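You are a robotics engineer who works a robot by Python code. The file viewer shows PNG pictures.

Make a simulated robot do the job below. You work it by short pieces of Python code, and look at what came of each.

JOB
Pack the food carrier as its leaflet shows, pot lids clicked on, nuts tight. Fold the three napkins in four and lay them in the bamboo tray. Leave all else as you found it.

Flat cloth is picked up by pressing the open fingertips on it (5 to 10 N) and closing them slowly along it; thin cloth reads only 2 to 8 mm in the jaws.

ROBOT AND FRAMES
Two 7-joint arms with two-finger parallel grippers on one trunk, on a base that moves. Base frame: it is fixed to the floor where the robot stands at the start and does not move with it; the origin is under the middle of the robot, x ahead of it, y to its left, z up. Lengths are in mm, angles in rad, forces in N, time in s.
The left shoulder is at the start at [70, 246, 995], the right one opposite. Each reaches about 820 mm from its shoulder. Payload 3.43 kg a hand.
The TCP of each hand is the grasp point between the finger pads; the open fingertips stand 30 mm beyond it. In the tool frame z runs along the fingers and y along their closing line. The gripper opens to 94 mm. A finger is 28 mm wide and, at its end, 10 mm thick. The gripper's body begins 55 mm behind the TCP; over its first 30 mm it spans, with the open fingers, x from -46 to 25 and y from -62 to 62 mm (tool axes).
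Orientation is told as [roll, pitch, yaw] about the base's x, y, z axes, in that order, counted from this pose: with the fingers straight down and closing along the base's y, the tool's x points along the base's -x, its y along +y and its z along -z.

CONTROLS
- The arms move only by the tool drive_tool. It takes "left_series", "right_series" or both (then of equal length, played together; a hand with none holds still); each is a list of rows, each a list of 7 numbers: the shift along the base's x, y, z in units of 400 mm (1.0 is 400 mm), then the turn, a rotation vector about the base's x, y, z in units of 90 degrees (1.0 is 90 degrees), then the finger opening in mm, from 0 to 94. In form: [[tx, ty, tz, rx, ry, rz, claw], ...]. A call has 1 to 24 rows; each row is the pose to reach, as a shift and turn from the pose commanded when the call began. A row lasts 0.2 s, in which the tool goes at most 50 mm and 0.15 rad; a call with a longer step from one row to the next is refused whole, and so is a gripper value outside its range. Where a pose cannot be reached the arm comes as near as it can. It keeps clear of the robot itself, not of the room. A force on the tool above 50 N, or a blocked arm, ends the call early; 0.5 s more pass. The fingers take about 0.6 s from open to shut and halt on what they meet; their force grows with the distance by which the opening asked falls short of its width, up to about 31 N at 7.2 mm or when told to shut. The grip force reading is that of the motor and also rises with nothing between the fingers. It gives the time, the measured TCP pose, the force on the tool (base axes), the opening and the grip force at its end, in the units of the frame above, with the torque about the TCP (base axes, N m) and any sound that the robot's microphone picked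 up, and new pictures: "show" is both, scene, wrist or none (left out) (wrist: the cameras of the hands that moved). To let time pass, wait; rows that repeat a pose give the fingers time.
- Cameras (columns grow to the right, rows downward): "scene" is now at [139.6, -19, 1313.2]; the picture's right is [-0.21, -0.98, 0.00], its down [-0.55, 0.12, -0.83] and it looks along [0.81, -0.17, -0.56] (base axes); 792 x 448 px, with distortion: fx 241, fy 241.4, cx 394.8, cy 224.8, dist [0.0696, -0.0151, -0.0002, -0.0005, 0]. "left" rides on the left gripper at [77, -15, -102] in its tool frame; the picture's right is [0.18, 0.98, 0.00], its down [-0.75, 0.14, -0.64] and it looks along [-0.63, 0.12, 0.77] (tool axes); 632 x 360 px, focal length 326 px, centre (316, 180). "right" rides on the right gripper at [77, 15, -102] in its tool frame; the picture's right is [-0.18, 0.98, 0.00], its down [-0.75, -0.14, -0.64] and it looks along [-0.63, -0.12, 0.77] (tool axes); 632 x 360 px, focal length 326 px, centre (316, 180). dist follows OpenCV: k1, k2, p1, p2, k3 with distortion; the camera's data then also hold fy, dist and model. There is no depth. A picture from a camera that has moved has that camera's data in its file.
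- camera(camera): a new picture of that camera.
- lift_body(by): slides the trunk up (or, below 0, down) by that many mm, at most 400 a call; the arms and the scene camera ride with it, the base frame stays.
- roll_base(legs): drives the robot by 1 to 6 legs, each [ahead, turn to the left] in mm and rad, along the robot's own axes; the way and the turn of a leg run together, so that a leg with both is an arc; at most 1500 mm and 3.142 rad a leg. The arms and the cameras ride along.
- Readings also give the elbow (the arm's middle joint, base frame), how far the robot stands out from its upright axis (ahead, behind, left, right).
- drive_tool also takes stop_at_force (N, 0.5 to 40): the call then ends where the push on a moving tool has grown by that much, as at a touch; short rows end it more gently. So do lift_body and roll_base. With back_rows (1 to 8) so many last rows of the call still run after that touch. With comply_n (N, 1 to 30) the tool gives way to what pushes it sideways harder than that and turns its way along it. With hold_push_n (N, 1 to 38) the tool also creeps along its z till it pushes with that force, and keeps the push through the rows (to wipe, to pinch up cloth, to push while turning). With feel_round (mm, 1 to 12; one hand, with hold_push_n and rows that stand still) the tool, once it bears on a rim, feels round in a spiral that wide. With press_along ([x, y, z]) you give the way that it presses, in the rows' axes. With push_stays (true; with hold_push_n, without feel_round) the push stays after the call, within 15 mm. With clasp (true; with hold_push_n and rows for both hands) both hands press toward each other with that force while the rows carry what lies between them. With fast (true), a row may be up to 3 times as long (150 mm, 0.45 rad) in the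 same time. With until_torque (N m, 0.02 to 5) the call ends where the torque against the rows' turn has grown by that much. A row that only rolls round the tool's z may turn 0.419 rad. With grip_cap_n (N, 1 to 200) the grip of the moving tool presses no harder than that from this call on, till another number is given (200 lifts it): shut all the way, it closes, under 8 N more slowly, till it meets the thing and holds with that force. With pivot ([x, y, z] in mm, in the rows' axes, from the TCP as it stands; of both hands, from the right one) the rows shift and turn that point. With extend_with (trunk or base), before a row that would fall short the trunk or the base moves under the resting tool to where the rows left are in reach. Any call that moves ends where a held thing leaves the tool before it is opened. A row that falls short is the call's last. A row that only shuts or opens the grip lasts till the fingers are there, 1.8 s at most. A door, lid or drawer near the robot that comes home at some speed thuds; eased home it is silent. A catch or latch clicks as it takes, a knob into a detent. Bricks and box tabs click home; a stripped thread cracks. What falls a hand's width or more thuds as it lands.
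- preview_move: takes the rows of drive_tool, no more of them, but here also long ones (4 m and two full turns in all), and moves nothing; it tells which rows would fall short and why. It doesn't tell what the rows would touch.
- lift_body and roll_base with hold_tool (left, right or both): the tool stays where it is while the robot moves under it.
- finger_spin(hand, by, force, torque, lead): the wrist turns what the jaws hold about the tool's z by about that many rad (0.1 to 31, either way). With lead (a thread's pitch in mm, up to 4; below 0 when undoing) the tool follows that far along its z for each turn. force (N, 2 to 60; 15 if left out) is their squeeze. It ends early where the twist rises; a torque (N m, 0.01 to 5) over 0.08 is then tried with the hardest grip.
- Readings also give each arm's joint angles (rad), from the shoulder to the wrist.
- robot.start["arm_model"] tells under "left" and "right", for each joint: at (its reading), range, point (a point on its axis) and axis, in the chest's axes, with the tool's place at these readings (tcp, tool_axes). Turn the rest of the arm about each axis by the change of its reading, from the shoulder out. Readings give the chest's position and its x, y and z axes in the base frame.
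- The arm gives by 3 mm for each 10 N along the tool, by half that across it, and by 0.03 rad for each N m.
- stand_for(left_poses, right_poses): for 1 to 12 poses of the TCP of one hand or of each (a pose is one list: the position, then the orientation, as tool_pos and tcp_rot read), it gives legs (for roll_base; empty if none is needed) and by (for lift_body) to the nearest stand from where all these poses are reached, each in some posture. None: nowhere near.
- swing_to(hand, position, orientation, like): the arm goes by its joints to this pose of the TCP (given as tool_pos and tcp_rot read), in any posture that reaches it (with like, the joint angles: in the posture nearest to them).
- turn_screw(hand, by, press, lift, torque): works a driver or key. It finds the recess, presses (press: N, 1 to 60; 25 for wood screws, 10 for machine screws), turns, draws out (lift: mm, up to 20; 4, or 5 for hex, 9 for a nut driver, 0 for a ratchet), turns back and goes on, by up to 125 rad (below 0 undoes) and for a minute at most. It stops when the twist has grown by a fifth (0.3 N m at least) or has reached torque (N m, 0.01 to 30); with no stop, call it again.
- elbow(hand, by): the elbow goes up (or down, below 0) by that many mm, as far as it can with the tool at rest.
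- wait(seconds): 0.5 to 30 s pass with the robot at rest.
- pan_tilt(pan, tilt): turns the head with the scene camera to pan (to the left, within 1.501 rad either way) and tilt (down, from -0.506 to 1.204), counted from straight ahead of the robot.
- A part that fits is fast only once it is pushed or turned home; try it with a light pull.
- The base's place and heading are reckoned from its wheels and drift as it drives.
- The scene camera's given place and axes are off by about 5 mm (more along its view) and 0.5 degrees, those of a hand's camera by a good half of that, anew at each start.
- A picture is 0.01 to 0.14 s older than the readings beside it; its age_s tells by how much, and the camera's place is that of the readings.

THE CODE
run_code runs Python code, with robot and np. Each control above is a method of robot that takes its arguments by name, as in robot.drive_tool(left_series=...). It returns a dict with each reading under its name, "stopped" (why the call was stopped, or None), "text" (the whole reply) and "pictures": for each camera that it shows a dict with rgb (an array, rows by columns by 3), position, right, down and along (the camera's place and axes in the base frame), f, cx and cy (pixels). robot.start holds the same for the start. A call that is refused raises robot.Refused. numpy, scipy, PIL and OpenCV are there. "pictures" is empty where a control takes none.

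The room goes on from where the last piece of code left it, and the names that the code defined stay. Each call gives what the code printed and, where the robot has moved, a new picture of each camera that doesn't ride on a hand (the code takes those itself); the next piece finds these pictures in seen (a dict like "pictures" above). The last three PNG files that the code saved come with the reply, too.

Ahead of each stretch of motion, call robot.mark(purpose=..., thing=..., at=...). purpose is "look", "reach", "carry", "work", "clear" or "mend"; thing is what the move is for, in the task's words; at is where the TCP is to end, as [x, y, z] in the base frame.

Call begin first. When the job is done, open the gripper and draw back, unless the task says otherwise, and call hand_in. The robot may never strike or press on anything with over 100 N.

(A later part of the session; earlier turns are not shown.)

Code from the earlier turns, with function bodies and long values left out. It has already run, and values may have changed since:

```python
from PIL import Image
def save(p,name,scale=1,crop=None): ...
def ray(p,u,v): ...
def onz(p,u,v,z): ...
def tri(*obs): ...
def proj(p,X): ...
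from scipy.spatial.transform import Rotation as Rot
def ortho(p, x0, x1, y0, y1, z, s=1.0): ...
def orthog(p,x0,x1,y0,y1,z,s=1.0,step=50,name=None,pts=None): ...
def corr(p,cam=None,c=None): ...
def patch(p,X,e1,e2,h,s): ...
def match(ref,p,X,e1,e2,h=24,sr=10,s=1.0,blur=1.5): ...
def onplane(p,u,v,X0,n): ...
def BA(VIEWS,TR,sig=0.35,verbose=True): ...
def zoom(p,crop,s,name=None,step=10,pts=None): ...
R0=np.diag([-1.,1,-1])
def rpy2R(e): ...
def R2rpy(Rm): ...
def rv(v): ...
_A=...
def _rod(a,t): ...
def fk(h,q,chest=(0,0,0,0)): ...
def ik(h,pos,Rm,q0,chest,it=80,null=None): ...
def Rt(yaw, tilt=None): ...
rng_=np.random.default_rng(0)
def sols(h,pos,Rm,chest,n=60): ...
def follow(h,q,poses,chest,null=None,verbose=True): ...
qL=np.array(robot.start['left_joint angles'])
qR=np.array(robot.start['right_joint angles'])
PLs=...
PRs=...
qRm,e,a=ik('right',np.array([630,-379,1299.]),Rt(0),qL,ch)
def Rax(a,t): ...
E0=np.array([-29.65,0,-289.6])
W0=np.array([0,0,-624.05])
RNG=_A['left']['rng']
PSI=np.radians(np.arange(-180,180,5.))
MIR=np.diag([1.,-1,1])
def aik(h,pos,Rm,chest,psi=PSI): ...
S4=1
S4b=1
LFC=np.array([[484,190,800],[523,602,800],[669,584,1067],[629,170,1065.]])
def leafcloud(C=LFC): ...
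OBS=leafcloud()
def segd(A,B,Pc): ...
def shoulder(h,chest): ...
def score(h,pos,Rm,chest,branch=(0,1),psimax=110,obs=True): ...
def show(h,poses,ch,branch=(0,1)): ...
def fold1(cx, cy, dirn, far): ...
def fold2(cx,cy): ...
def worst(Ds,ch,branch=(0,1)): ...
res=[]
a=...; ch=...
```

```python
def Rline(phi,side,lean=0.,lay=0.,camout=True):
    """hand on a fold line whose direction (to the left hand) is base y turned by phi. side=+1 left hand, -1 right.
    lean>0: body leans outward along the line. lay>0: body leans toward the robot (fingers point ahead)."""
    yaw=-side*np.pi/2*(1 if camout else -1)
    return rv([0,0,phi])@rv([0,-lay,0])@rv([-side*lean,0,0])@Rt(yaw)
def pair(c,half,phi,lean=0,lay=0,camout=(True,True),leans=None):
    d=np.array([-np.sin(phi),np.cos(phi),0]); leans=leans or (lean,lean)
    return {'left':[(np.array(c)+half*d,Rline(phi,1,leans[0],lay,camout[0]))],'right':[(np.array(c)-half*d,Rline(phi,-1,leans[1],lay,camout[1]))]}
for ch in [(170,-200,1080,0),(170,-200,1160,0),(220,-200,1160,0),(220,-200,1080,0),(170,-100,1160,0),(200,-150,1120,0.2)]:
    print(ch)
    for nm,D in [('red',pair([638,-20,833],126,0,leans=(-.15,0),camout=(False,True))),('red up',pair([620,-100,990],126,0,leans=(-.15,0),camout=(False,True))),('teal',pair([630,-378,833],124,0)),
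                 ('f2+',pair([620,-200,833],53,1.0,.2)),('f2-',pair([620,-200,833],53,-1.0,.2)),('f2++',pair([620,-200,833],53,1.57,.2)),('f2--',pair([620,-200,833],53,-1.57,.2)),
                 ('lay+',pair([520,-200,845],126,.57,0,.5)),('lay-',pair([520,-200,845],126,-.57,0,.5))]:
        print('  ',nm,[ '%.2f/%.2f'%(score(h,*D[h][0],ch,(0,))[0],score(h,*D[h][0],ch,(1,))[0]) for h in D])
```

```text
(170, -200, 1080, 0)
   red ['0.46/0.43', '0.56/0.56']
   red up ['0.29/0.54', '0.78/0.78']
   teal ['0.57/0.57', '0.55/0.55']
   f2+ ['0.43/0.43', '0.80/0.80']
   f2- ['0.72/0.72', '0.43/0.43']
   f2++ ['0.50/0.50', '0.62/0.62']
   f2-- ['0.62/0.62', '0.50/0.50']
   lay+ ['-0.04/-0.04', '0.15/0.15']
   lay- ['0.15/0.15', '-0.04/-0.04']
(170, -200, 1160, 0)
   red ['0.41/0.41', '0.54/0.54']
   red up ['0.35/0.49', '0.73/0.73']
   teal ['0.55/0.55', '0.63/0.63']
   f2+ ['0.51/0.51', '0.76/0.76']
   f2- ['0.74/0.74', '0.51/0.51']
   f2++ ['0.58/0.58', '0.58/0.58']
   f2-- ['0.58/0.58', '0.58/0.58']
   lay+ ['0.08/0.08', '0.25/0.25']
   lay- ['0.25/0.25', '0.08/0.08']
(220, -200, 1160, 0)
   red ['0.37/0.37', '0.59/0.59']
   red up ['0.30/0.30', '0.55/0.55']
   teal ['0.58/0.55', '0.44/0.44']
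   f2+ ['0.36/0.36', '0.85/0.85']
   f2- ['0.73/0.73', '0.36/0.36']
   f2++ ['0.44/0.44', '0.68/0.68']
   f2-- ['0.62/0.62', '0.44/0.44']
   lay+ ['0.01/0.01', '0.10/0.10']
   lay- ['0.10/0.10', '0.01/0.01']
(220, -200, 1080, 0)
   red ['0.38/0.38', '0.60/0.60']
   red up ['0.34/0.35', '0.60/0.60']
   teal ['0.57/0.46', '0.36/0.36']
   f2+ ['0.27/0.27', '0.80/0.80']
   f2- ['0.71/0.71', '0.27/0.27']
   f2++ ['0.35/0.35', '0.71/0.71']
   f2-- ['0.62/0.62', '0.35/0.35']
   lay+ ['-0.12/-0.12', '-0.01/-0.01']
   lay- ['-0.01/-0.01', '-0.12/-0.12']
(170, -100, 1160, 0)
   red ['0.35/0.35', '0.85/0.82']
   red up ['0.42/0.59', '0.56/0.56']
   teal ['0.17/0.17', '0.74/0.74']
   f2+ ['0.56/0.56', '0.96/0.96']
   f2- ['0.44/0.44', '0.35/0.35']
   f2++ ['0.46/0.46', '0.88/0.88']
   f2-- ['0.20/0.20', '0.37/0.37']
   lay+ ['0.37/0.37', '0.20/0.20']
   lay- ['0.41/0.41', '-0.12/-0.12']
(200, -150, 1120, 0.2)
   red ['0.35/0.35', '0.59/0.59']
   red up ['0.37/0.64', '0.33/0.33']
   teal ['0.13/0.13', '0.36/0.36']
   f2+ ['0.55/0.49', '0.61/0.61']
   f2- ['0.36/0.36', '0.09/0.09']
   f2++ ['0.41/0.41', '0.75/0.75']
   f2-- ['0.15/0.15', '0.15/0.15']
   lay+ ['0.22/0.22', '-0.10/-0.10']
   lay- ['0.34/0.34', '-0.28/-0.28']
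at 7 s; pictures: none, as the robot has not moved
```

```python
def qat(h,pos,Rm,ch,psis=(0,30,60),br=0):
    r=aik(h,pos,Rm,ch,np.radians(np.array(psis,float)))
    return None if r is None else r[0][:,br]
ch=(180,-200,1130,0)
for h,br in (('left',0),('right',1),('right',0)):
    print(h,br)
    for nm,D in [('red',pair([638,-20,833],126,0,leans=(-.15,0),camout=(False,True))),('redout',pair([638,-20,833],126,0,leans=(-.15,0))),('red in',pair([638,-20,833],126,0,leans=(-.15,0),camout=(False,False))),('lay',pair([600,-60,845],126,0,0,.5)),('teal',pair([630,-378,833],124,0)),
                 ('f2++',pair([670,-60,833],53,1.57,.2)),('f2--',pair([670,-60,833],53,-1.57,.2))]:
        q=qat(h,*D[h][0],ch,(0,35,70),br); print('  %7s'%nm,q[0],q[1],q[2])
```

```text
left 0
      red [ 2.36  0.06 -0.06  1.94 -0.23 -0.5   1.95] [ 2.3   0.58  0.27  1.94 -1.   -0.91  2.63] [ 1.88  1.04  0.89  1.94 -1.24 -1.48  2.88]
   redout [ 2.36  0.06 -0.06  1.94 -0.23 -0.5  -1.19] [ 2.3   0.58  0.27  1.94 -1.   -0.91 -0.51] [ 1.88  1.04  0.89  1.94 -1.24 -1.48 -0.26]
   red in [ 2.36  0.06 -0.06  1.94 -0.23 -0.5   1.95] [ 2.3   0.58  0.27  1.94 -1.   -0.91  2.63] [ 1.88  1.04  0.89  1.94 -1.24 -1.48  2.88]
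      lay [ 2.49  0.05 -0.06  2.4  -3.11 -0.47  1.71] [ 2.48  0.64  0.08  2.4  -2.35 -0.66  0.63] [ 2.23  1.22  0.43  2.4  -2.09 -1.08  0.15]
     teal [ 2.29 -0.54  0.42  1.51  0.2  -0.77 -0.7 ] [ 2.03 -0.17  0.75  1.51 -0.61 -0.97 -0.12] [ 1.67  0.09  1.16  1.51 -1.04 -1.4   0.2 ]
     f2++ [ 2.44 -0.2   0.24  2.1  -0.41 -0.16  0.79] [ 2.24  0.32  0.5   2.1  -1.37 -0.68  1.69] [ 1.81  0.74  0.98  2.1  -1.5  -1.26  1.78]
     f2-- [ 2.07 -0.18  0.1   1.3   0.35 -1.12 -2.66] [ 1.94  0.19  0.57  1.3  -0.32 -1.25 -2.24] [ 1.63  0.45  1.14  1.3  -0.77 -1.6  -1.9 ]
right 1
      red [ 2.27 -0.54  0.4   1.48  2.94  0.79  2.02] [ 2.02 -0.17  0.75  1.48  2.03  0.98  2.47] [1.66 0.08 1.17 1.48 1.31 1.4  2.52]
   redout [ 2.27 -0.54  0.4   1.48  2.94  0.79  2.02] [ 2.02 -0.17  0.75  1.48  2.03  0.98  2.47] [1.66 0.08 1.17 1.48 1.31 1.4  2.52]
   red in [ 2.27 -0.54  0.4   1.48  2.94  0.79 -1.12] [ 2.02 -0.17  0.75  1.48  2.03  0.98 -0.67] [ 1.66  0.08  1.17  1.48  1.31  1.4  -0.62]
      lay [ 2.53 -0.52  0.62  2.01  1.42  0.4  -2.47] [ 2.17 -0.1   0.79  2.01  1.02  0.96 -2.77] [1.73 0.22 1.1  2.01 0.57 1.49 3.1 ]
     teal [ 2.38  0.1  -0.1   1.96  3.02  0.48  1.3 ] [2.35 0.64 0.2  1.96 1.85 0.78 2.01] [1.94 1.11 0.83 1.96 1.2  1.34 1.98]
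Traceback (most recent call last):
  File "code17", line 10, in <module>
    q=qat(h,*D[h][0],ch,(0,35,70),br); print('  %7s'%nm,q[0],q[1],q[2])
                                                        ~^^^
TypeError: 'NoneType' object is not subscriptable
at 7 s; pictures: none, as the robot has not moved
```

```python
ST={}
def upd(r):
    for k,v in r.items():
        if k not in('pictures',): ST[k]=v
    return r
def pose(h): return np.array(ST[h+'_tool_pos'],float),rpy2R(ST[h+'_tcp_rot'])
def chest():
    a=np.array(ST['chest axes']); return tuple(ST['chest position'])+(float(np.arctan2(a[0][1],a[0][0])),)
def cam(c):
    p=robot.camera(camera=c)['pictures'][c]; p['cam']=c; return corr(p)
def brief(r,hs=('left','right')):
    print('t',r.get('clock'),'stopped:',r['stopped'])
    for h in hs:
        if h+'_tool_pos' in r: print(' ',h,r[h+'_tool_pos'],r[h+'_tcp_rot'],'F',r.get(h+'_wrist_force'),'T',r.get(h+'_torque'),'w',r.get(h+'_gripper_width'),'g',r.get(h+'_finger_force'),'\n     q',r.get(h+'_joint angles'),'E',r.get(h+'_elbow'))
    known=('clock','left_','right_','trunk','robot x','stands out','chest','head pan')
    for l in r['text'].split('\n'):
        if not l.startswith(known): print('  >',l)
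robot.mark(purpose='reach',thing='teal napkin',at=[630,-500,1000])
r=upd(robot.roll_base(legs=[[0,-0.838],[269,0],[0,0.838]]))
print(r['text'])
S1=cam('scene'); save(S1,'s.png',2)
```

```text
clock: 13.4
left_tool_pos: [593.0, 372.2, 1230.9]
left_tcp_rot: [-0.002, 0.002, 0.012]
left_wrist_force: [0.2, -0.1, -0.4]
left_torque: [-0.01, 0.04, 0.01]
left_gripper_width: 94.0
left_finger_force: 0.1
left_joint angles: [2.621, 0.105, -0.923, 1.484, 0.806, -1.513, -0.55]
left_elbow: [408.0, 102.0, 1494.0]
right_tool_pos: [565.7, -385.3, 1300.4]
right_tcp_rot: [0.002, -0.002, 0.007]
right_wrist_force: [0.3, -0.3, 0.1]
right_torque: [0.03, 0.04, 0.0]
right_gripper_width: 94.0
right_finger_force: 0.2
right_joint angles: [2.782, 0.82, 0.934, 1.983, 1.721, 1.991, -2.875]
right_elbow: [351.0, -641.0, 1450.0]
trunk travel left (down, up): [-835.0, 5.0]
robot x, y, heading: [185.9, -201.9, 0.007]
stands out: [470.0, 270.0, 630.0, 520.0]
chest position: [183.7, -200.7, 1254.7]
chest axes: [[0.9999, 0.0115, 0.0], [-0.0115, 0.9999, -0.0004], [0.0, 0.0004, 1.0]]
head pan, tilt: [0.0, 1.15]
at 13 s; pictures: scene, s.png
```

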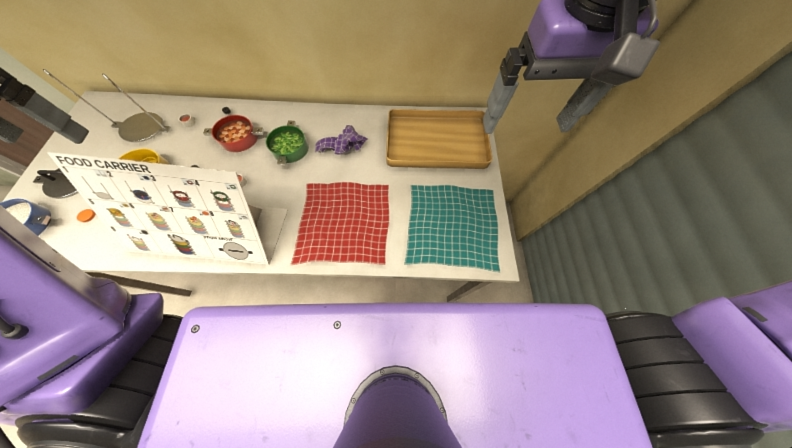

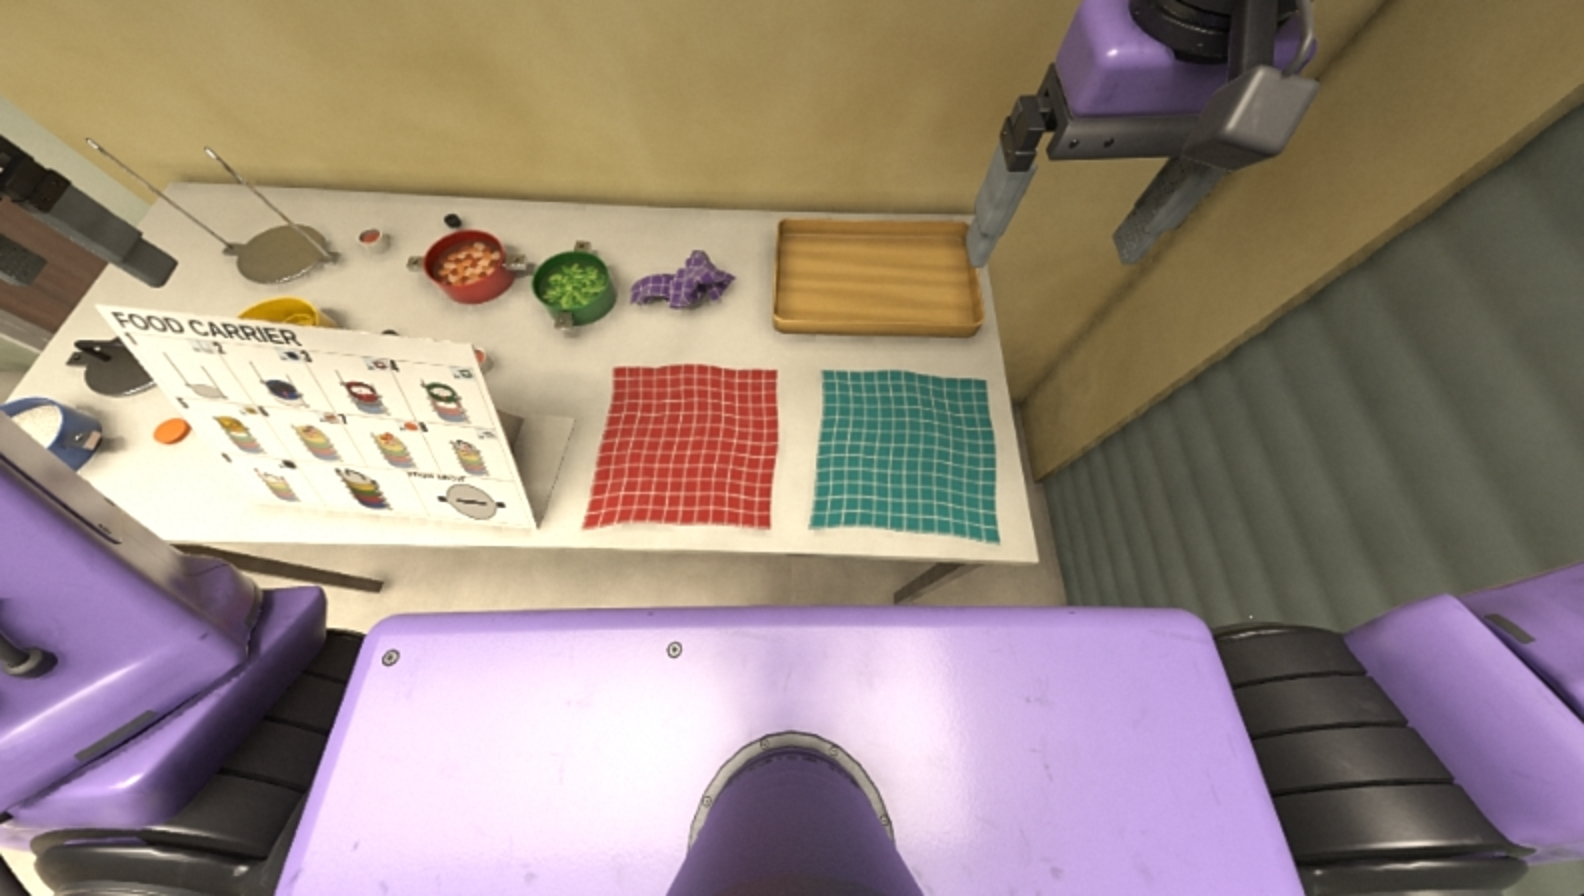

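```python
L1=cam('left'); R1=cam('right')
save(L1,'l.png',2); save(R1,'r.png',2)
orthog(S1,420,1200,-620,300,802,1.6,50,'a.png')
```

```text
at 13 s; pictures: l.png, r.png, a.png
```

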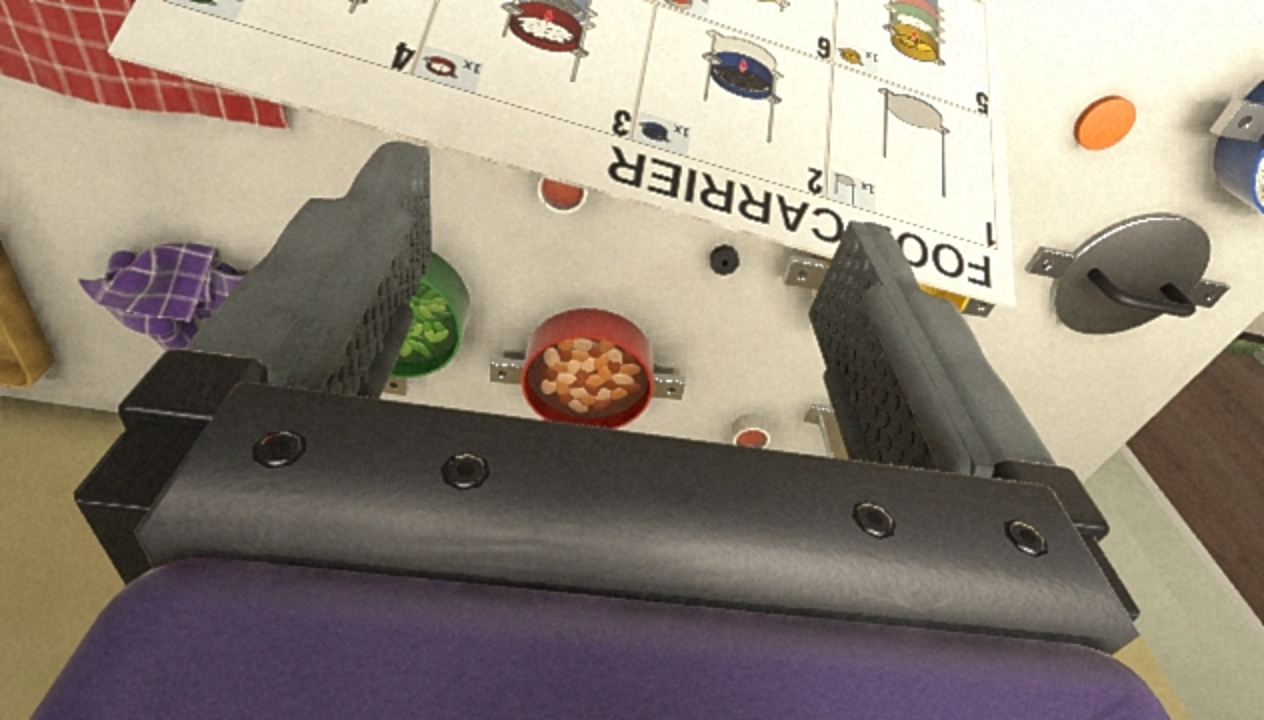

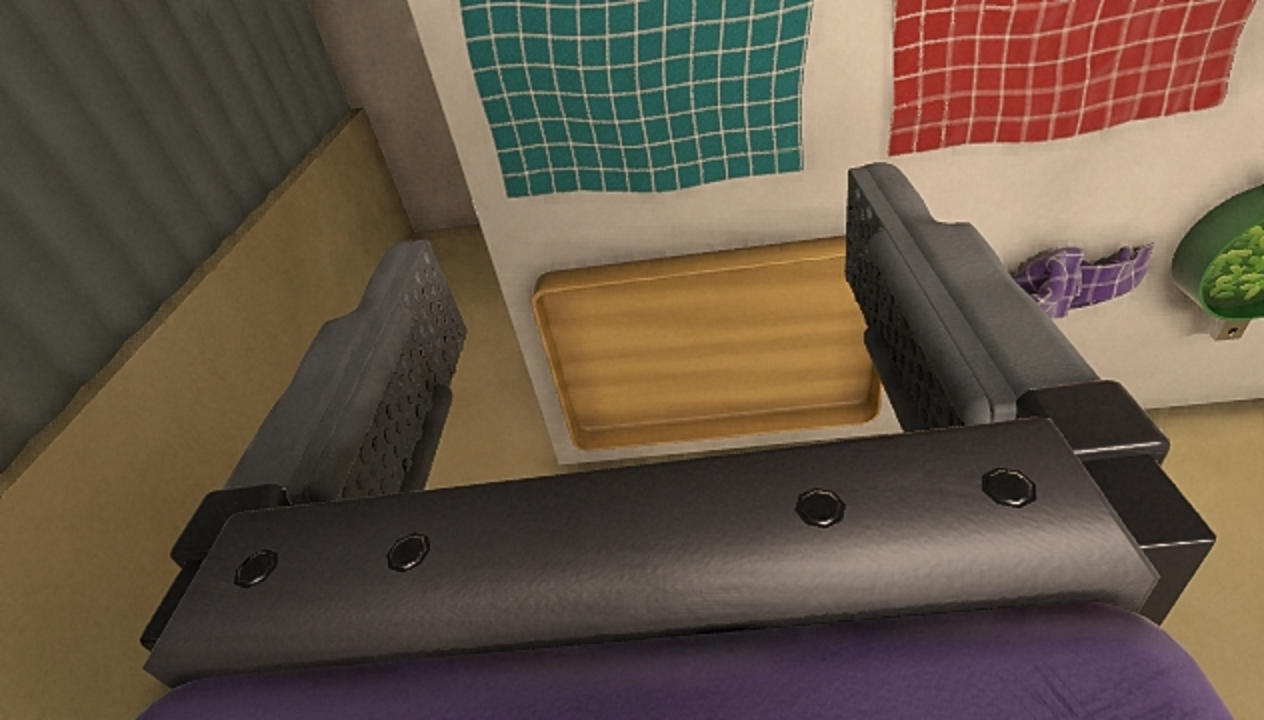

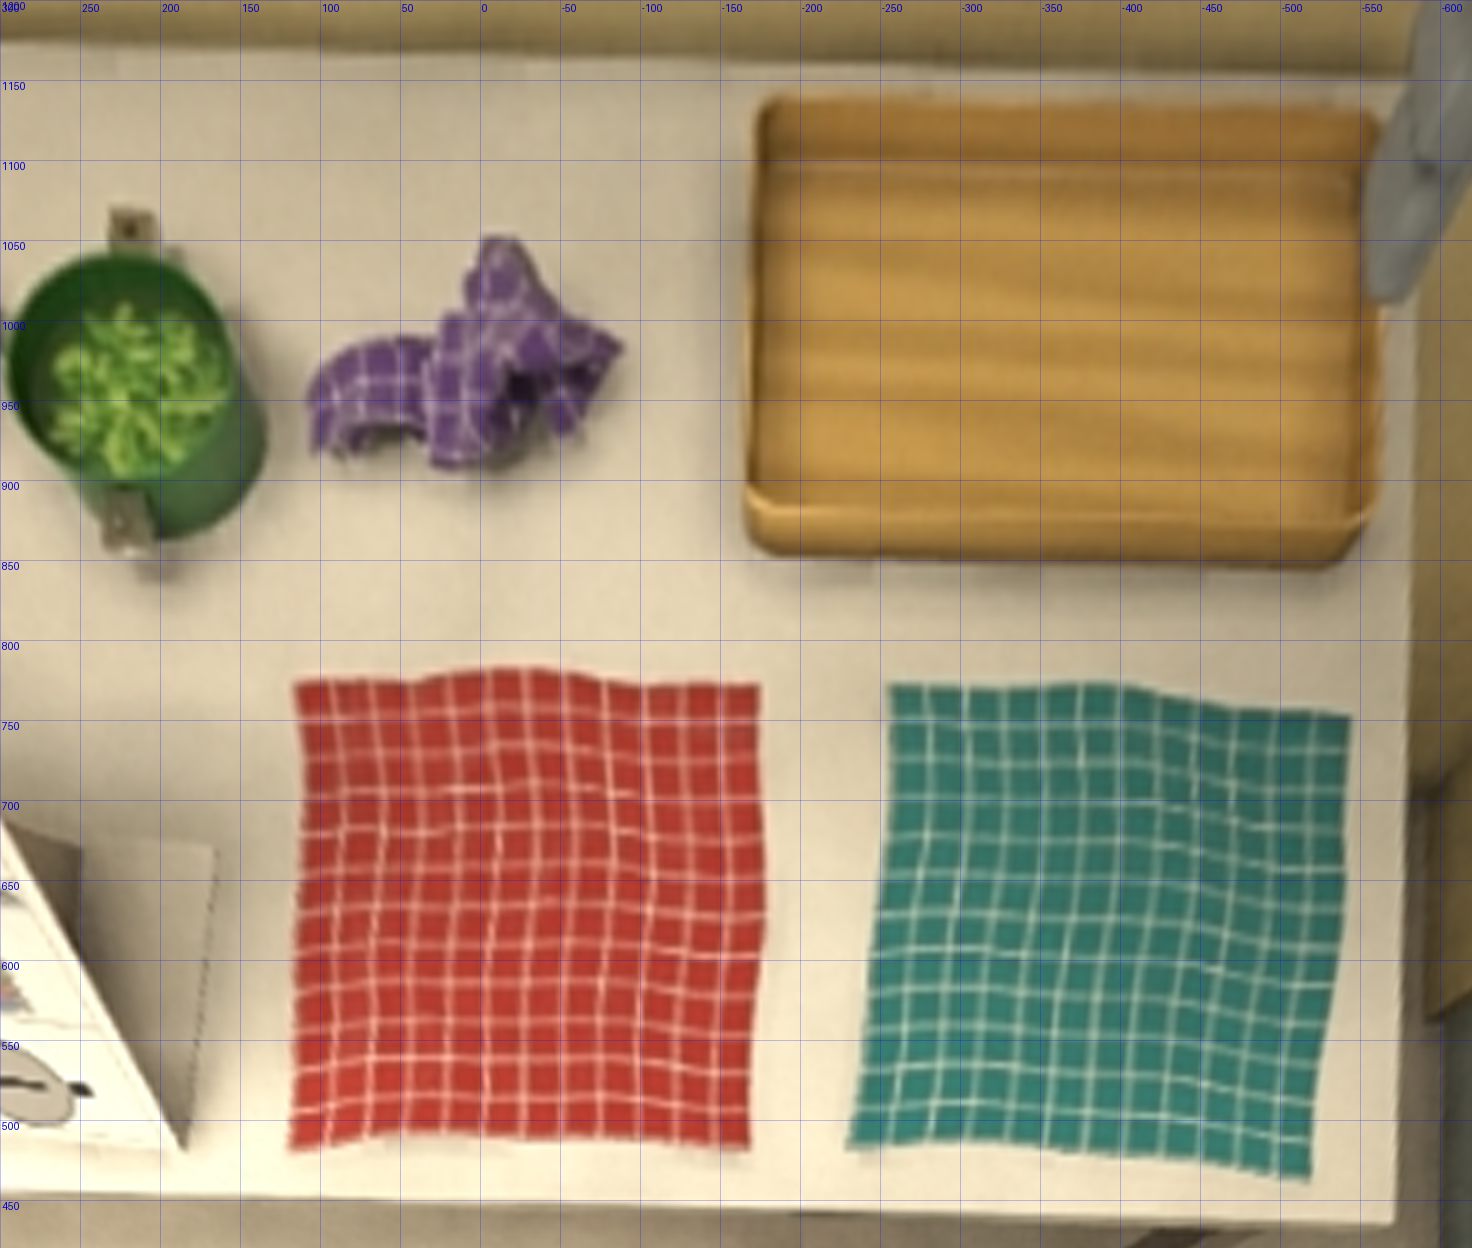

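```python
def slerp(Ra,Rb,t): return rv(Rot.from_matrix(Rb@Ra.T).as_rotvec()*t)@Ra
def ang(Ra,Rb): return np.linalg.norm(Rot.from_matrix(Rb@Ra.T).as_rotvec())
GR={'left':94.,'right':94.}
def plan(W,v=42,w=.135,smooth=0,start=None):
    """W: {hand:[(pos,R,grip[,nrows]),...]} same number of waypoints; None keeps the former value. returns dict of absolute row lists"""
    cur={h:(start[h] if start and h in start else pose(h))+(GR[h],) for h in W}; out={h:[] for h in W}; first=dict(cur)
    for k in range(len(next(iter(W.values())))):
        n=1; nxt={}
        for h in W:
            wp=W[h][k]; p=cur[h][0] if wp[0] is None else np.array(wp[0],float); Rm=cur[h][1] if wp[1] is None else wp[1]; g=cur[h][2] if wp[2] is None else wp[2]
            nxt[h]=(p,Rm,g); n=max(n,int(np.ceil(np.linalg.norm(p-cur[h][0])/v-1e-6)),int(np.ceil(ang(cur[h][1],Rm)/w-1e-6)),wp[3] if len(wp)>3 else 1)
        for h in W:
            a,b=cur[h],nxt[h]
            for i in range(1,n+1): t=i/n; out[h].append((a[0]+(b[0]-a[0])*t,slerp(a[1],b[1],t),a[2]+(b[2]-a[2])*t))
        cur=nxt
    for h in W:
        for _ in range(smooth):
            L=[first[h]]+out[h]
            out[h]=[((L[i-1][0]+2*L[i][0]+L[i+1][0])/4,slerp(L[i][1],slerp(L[i-1][1],L[i+1][1],.5),.5),L[i][2]) for i in range(1,len(L)-1)]+[L[-1]]
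    return out,{h:first[h][:2] for h in W}
def torows(L,ref): return [[float(x) for x in np.concatenate([(p-ref[0])/400,Rot.from_matrix(Rm@ref[1].T).as_rotvec()/(np.pi/2),[g]])] for p,Rm,g in L]
def prev(W,**k):
    out,ref=plan(W,**k); n=len(next(iter(out.values()))); st=int(np.ceil(n/24))
    ii=list(range(n-1,-1,-st))[::-1]
    r=robot.preview_move(**{h+'_series':torows([out[h][i] for i in ii],ref[h]) for h in W}); print('preview',n,'rows:',r['text']); return r['text']=='every row is in reach'
def go(W,v=42,w=.135,smooth=0,start=None,quiet=False,**kw):
    out,ref=plan(W,v,w,smooth,start); n=len(next(iter(out.values()))); nc=int(np.ceil(n/24)); i=0
    for c in range(nc):
        j=int(round(n*(c+1)/nc))
        r=upd(robot.drive_tool(**{h+'_series':torows(out[h][i:j],ref[h]) for h in W},**kw))
        for h in W: GR[h]=out[h][j-1][2]
        ref={h:out[h][j-1][:2] for h in W}; i=j
        if r['stopped']: break
    if not quiet: brief(r,list(W))
    return r
def swing(h,pos,Rm,psi=35,br=0):
    q=qat(h,pos,Rm,chest(),(psi,),br)[0]; print('like',q)
    r=upd(robot.swing_to(hand=h,position=[float(x) for x in pos],orientation=[float(x) for x in R2rpy(Rm)],like=[float(x) for x in q])); brief(r,[h]); return r
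phi=-0.069; RT=Rt(np.pi/2+phi)
robot.mark(purpose='reach',thing='teal napkin',at=[610,-515,930])
swing('right',np.array([610,-515,1075.]),RT,35)
W={'left':[([600,130,1200],Rt(.55),80),([627,-268,1075],RT,60)]}
if prev(W,smooth=2): go(W,smooth=2)
```

```text
like [ 2.82  0.63  0.04  2.11 -0.58 -1.01 -0.77]
t 17.2 stopped: None
  right [610.1, -514.7, 1074.6] [0.003, -0.002, 1.501] F [-0.3, -0.1, 0.2] T [0.01, -0.03, 0.01] w 94.0 g 0.0 
     q [2.815, 0.606, 0.031, 2.114, -0.555, -0.991, -0.794] E [363.0, -610.0, 1471.0]
preview 16 rows: left hand would fall short: row 8, 9, 10, 11, 12, 13, 14, 15, 16 (row 8: the arm would meet the robot's body; short by 43.0 mm and 0.105 rad; another posture of the arm reaches the last pose; with extend_with the robot looks for a place from which the rows are in reach)
at 17 s; pictures: scene
```

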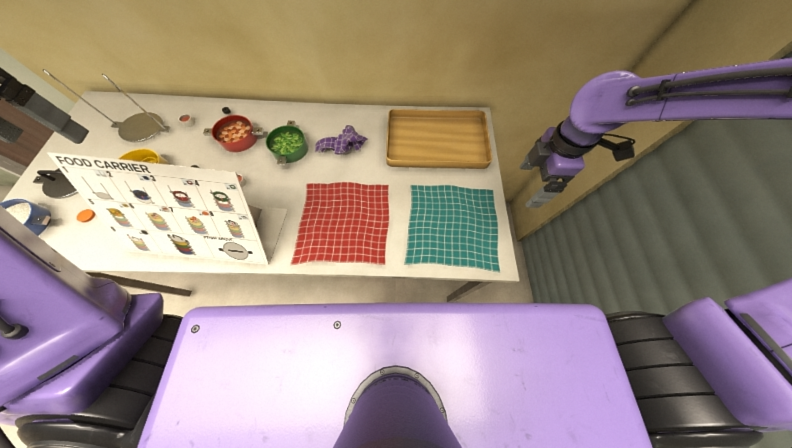

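```python
def handpts(p,Rm,h):
    sy=-15 if h=='left' else 15
    loc=[(0,50,30),(0,-50,30),(0,55,-20),(0,-55,-20),(-46,62,-55),(-46,-62,-55),(25,62,-55),(25,-62,-55),(100,sy,-100),(77,sy+25,-100),(77,sy-25,-100),(90,sy,-150),(-46,0,-120)]
    return p+np.array(loc)@Rm.T
def armclear(h,q,ch,obs=None):
    obs=OBS if obs is None else obs
    p,Rm,pts,ax=fk(h,q,ch); hp=handpts(p,Rm,h)
    return min(segd(pts[1],pts[3],obs)[0]-60,segd(pts[3],pts[5],obs)[0]-48,segd(pts[5],p-55*Rm[:,2],obs)[0]-50),np.linalg.norm(hp[:,None]-obs[None],axis=2).min(),p
def simswing(h,qb,n=10):
    qa=np.array(ST[h+'_joint angles'])
    for t in np.linspace(0,1,n+1):
        a,b,p=armclear(h,qa+(qb-qa)*t,chest()); print('%.1f arm %.0f hand %.0f'%(t,a,b),p.round(0))
RTL=Rt(-np.pi/2+phi); pL=np.array([627,-268,1075.])
qb=qat('left',pL,RTL,chest(),(50,))[0]; print(qb); simswing('left',qb)
```

```text
[ 2.08  0.    1.07  1.54 -0.6  -1.37  0.02]
0.0 arm 177 hand 145 [ 593.  372. 1231.]
0.1 arm 129 hand 96 [ 625.  321. 1190.]
0.2 arm 92 hand 58 [ 649.  267. 1152.]
0.3 arm 66 hand 28 [ 666.  209. 1117.]
0.4 arm 54 hand 58 [ 678.  147. 1087.]
0.5 arm 82 hand 101 [ 683.   82. 1063.]
0.6 arm 136 hand 155 [ 682.   14. 1045.]
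0.7 arm 198 hand 195 [ 676.  -57. 1036.]
0.8 arm 264 hand 245 [ 664. -129. 1037.]
0.9 arm 314 hand 300 [ 647. -200. 1049.]
1.0 arm 308 hand 355 [ 627. -268. 1075.]
at 17 s; pictures: none, as the robot has not moved
```

```python
pL=np.array([620,-268,1170.])
qb=qat('left',pL,RTL,chest(),(50,))[0]; print(qb)
qa=np.array(ST['left_joint angles']); m=min(min(armclear('left',qa+(qb-qa)*t,chest())[:2]) for t in np.linspace(0,1,21)); print(m)
if m>55:
    robot.mark(purpose='reach',thing='teal napkin',at=[627,-268,930])
    swing('left',pL,RTL,50)
    r=upd(robot.lift_body(by=-140)); brief(r)
```

```text
[ 2.22  0.05  1.18  1.51 -0.41 -1.59  0.06]
54.12945059441735
at 17 s; pictures: none, as the robot has not moved
```

```python
robot.mark(purpose='reach',thing='teal napkin',at=[627,-268,930])
swing('left',pL,RTL,50)
r=upd(robot.lift_body(by=-140)); brief(r)
W={'left':[([627,-268,900],RTL,60)],'right':[([610,-515,900],RT,60)]}
if prev(W): go(W)
L2=cam('left');R2=cam('right'); save(L2,'l.png',2); save(R2,'r.png',2)
```

```text
like [ 2.22  0.05  1.18  1.51 -0.41 -1.59  0.06]
t 20.8 stopped: None
  left [620.4, -267.9, 1169.6] [0.0, 0.0, -1.642] F [0.0, 1.0, -0.4] T [-0.13, 0.0, 0.03] w 94.0 g 0.1 
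     q [2.264, 0.03, 1.136, 1.511, -0.368, -1.545, 0.016] E [482.0, 30.0, 1430.0]
t 23.1 stopped: None
  left [620.1, -268.0, 1030.9] [0.002, 0.0, -1.641] F [0.3, 0.6, 0.3] T [-0.09, 0.04, 0.02] w 94.0 g 0.2 
     q [2.264, 0.028, 1.136, 1.51, -0.367, -1.548, 0.019] E [482.0, 30.0, 1291.0]
  right [610.1, -514.9, 935.9] [0.002, -0.002, 1.501] F [-0.2, -0.6, 0.1] T [0.1, -0.03, 0.0] w 94.0 g 0.1 
     q [2.819, 0.602, 0.03, 2.114, -0.55, -0.991, -0.796] E [363.0, -609.0, 1332.0]
preview 4 rows: every row is in reach
t 24.3 stopped: None
  left [627.4, -268.3, 899.2] [-0.004, 0.003, -1.641] F [0.1, 0.3, -0.1] T [-0.06, 0.01, 0.04] w 60.0 g 0.1 
     q [2.061, -0.045, 0.993, 1.534, -0.628, -1.262, -0.026] E [513.0, 11.0, 1236.0]
  right [610.6, -515.3, 899.1] [0.003, -0.002, 1.501] F [0.0, -0.2, 0.5] T [0.01, -0.01, 0.0] w 60.0 g 0.1 
     q [2.712, 0.593, 0.028, 2.108, -0.634, -0.876, -0.796] E [385.0, -607.0, 1321.0]
  > left joints allow a turn about the tool's z of: [3.491, -1.745]
  > right joints allow a turn about the tool's z of: [4.189, -2.618]
at 24 s; pictures: scene, l.png, r.png
```

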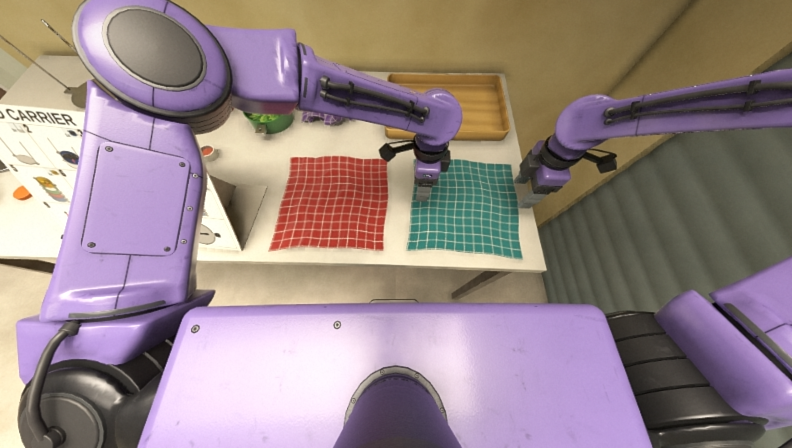

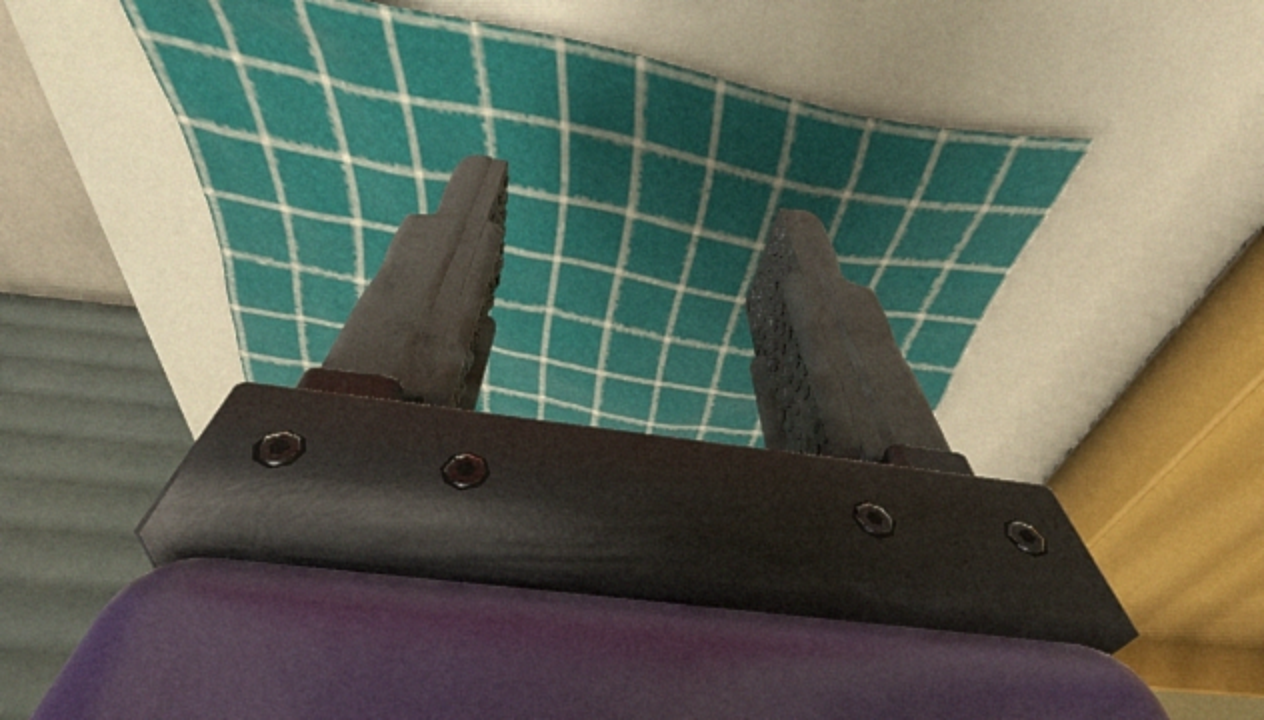

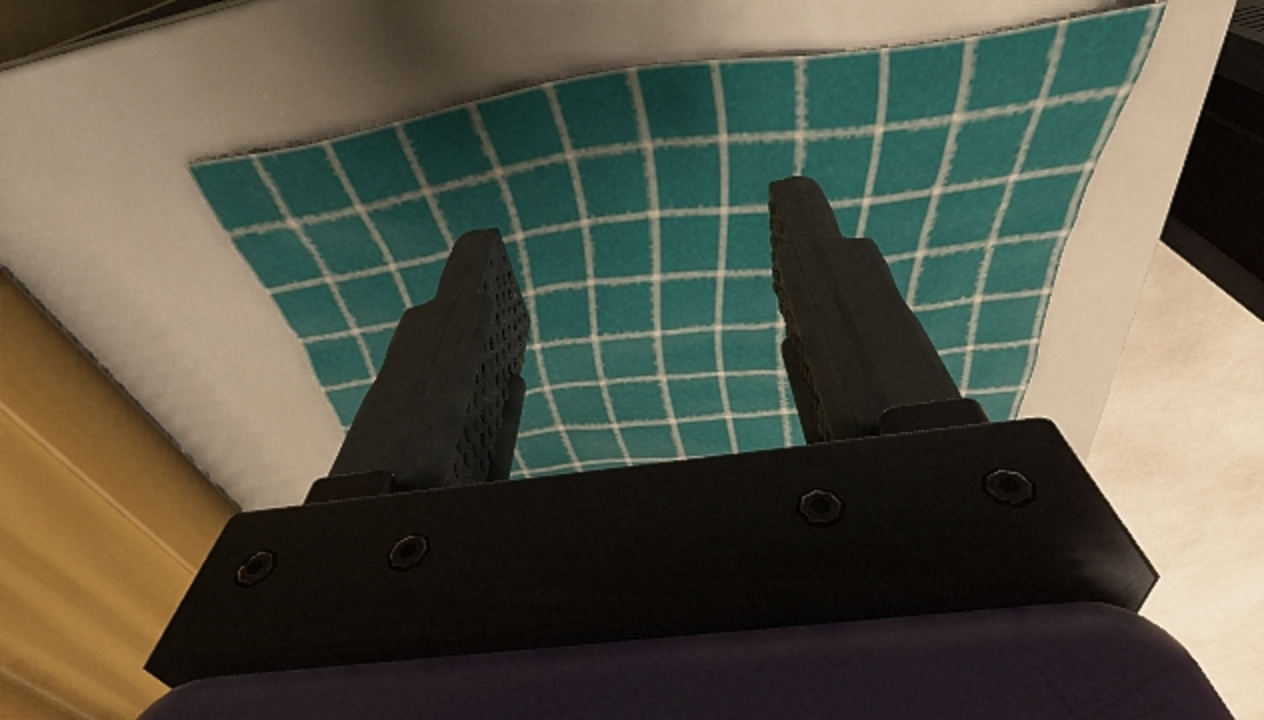

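```python
S2=cam('scene')
ims=[orthog(p,440,820,-580,-200,802,1.6,50,pts=[(627,-268),(610,-515)]) for p in (L2,R2)]
def tile(ims,name,cols=None):
    cols=cols or len(ims); w=max(i.width for i in ims); h=max(i.height for i in ims)
    Wd=Image.new('RGB',(w*cols,h*((len(ims)+cols-1)//cols)))
    for i,im in enumerate(ims): Wd.paste(im,((i%cols)*w,(i//cols)*h))
    Wd.save(name)
tile(ims,'a.png')
for z in (0,150,250,300): print(z,onz(R2,581,120,z),onz(R2,632,161,z),onz(S2,372,299,z),onz(S2,417,299,z))
```

```text
0 [-163.34  182.98   -0.  ] [-398.41  425.25    0.  ] [458.97 -75.39   0.  ] [ 460.38 -325.25    0.  ]
150 [-50.65  66.91 150.  ] [-250.57  272.95  150.  ] [440.89 -88.49 150.  ] [ 442.15 -311.56  150.  ]
250 [ 24.48 -10.47 250.  ] [-152.01  171.42  250.  ] [428.84 -97.23 250.  ] [ 430.   -302.42  250.  ]
300 [ 62.04 -49.16 300.  ] [-102.72  120.66  300.  ] [ 422.82 -101.59  300.  ] [ 423.92 -297.86  300.  ]
at 24 s; pictures: a.png
```

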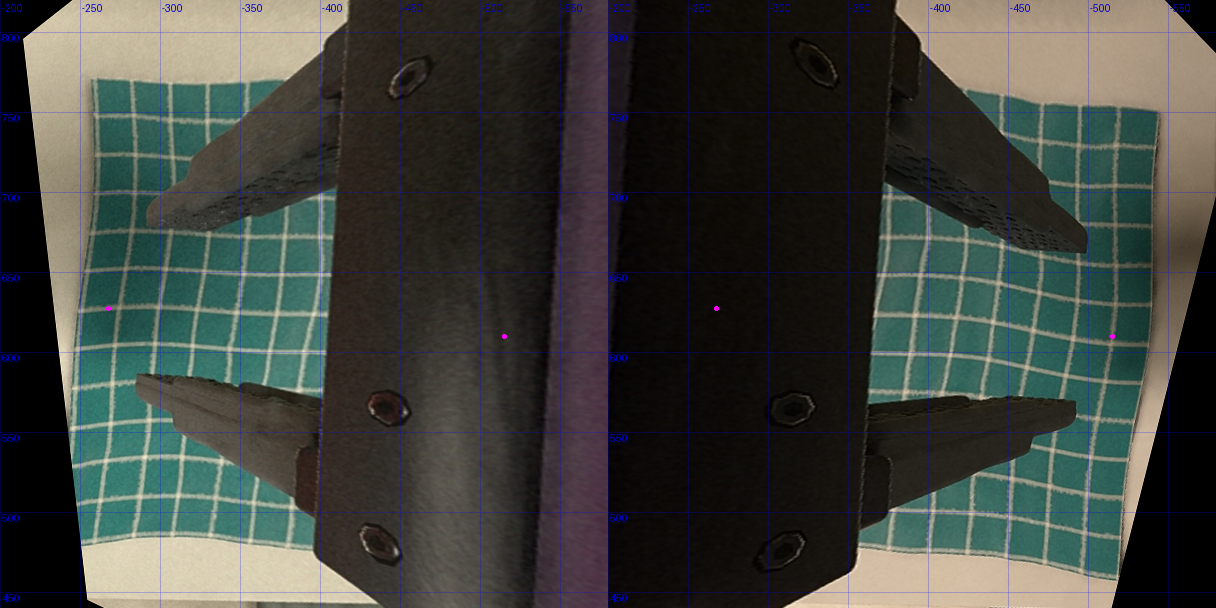

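```python
robot.mark(purpose='reach',thing='teal napkin',at=[606,-515,832])
W={'left':[([628,-269,852],RTL,56),([628,-269,840],RTL,56)],'right':[([606,-515,852],RT,56),([606,-515,840],RT,56)]}
go(W)
robot.mark(purpose='work',thing='teal napkin',at=[606,-515,830])
still=lambda g:[0,0,0,0,0,0,float(g)]
r=upd(robot.drive_tool(left_series=[still(56)]*5,right_series=[still(56)]*5,hold_push_n=7)); brief(r)
```

```text
t 25.6 stopped: None
  left [627.7, -268.7, 840.1] [-0.002, -0.005, -1.641] F [-0.1, 0.3, -0.1] T [-0.04, -0.02, 0.03] w 56.0 g 0.1 
     q [1.95, -0.087, 0.927, 1.503, -0.742, -1.145, -0.04] E [524.0, -0.0, 1204.0]
  right [604.7, -515.3, 839.6] [-0.005, 0.005, 1.501] F [0.1, -0.2, 0.6] T [0.02, 0.0, 0.01] w 56.0 g 0.0 
     q [2.536, 0.555, 0.019, 2.1, -0.785, -0.67, -0.77] E [423.0, -597.0, 1300.0]
  > left joints allow a turn about the tool's z of: [3.316, -1.745]
  > right joints allow a turn about the tool's z of: [4.887, -2.618]
t 27.0 stopped: None
  left [627.6, -268.9, 830.5] [-0.002, -0.005, -1.641] F [0.7, 1.0, 6.4] T [0.05, 0.17, 0.0] w 56.0 g 0.1 
     q [1.932, -0.099, 0.913, 1.489, -0.754, -1.127, -0.045] E [525.0, -3.0, 1199.0]
  right [604.7, -514.9, 831.9] [-0.005, 0.007, 1.501] F [-0.2, -0.9, 0.4] T [0.14, -0.02, 0.01] w 56.0 g 0.1 
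     q [2.506, 0.546, 0.021, 2.091, -0.801, -0.646, -0.764] E [429.0, -594.0, 1297.0]
  > left joints allow a turn about the tool's z of: [3.316, -1.571]
  > right joints allow a turn about the tool's z of: [5.061, -2.618]
at 27 s; pictures: scene
```

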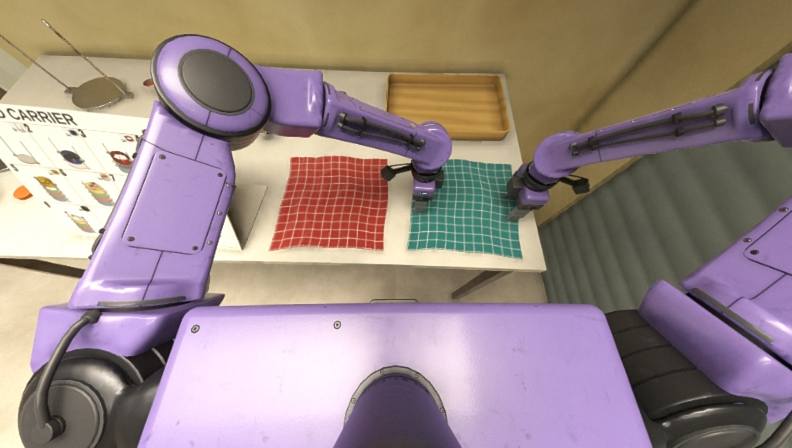

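```python
rows=[still(56)]*4+[still(g) for g in (49,42,35,28,21,14,7,0,0)]
r=upd(robot.drive_tool(left_series=rows,right_series=rows,hold_push_n=7)); GR.update(left=0,right=0); brief(r)
L3=cam('left');R3=cam('right'); save(L3,'l.png',2); save(R3,'r.png',2)
```

```text
t 30.5 stopped: None
  left [626.5, -269.3, 830.4] [0.002, 0.002, -1.642] F [-0.8, 0.4, 7.0] T [0.12, 0.07, 0.04] w 2.1 g 28.5 
     q [1.936, -0.106, 0.909, 1.487, -0.752, -1.129, -0.042] E [525.0, -5.0, 1199.0]
  right [604.8, -514.2, 830.9] [-0.005, 0.007, 1.505] F [-1.1, -1.4, 7.6] T [0.05, 0.05, 0.02] w 2.1 g 31.3 
     q [2.499, 0.543, 0.024, 2.087, -0.801, -0.644, -0.768] E [431.0, -594.0, 1296.0]
  > left joints allow a turn about the tool's z of: [3.316, -1.571]
  > right joints allow a turn about the tool's z of: [5.061, -2.618]
at 31 s; pictures: scene, l.png, r.png
```

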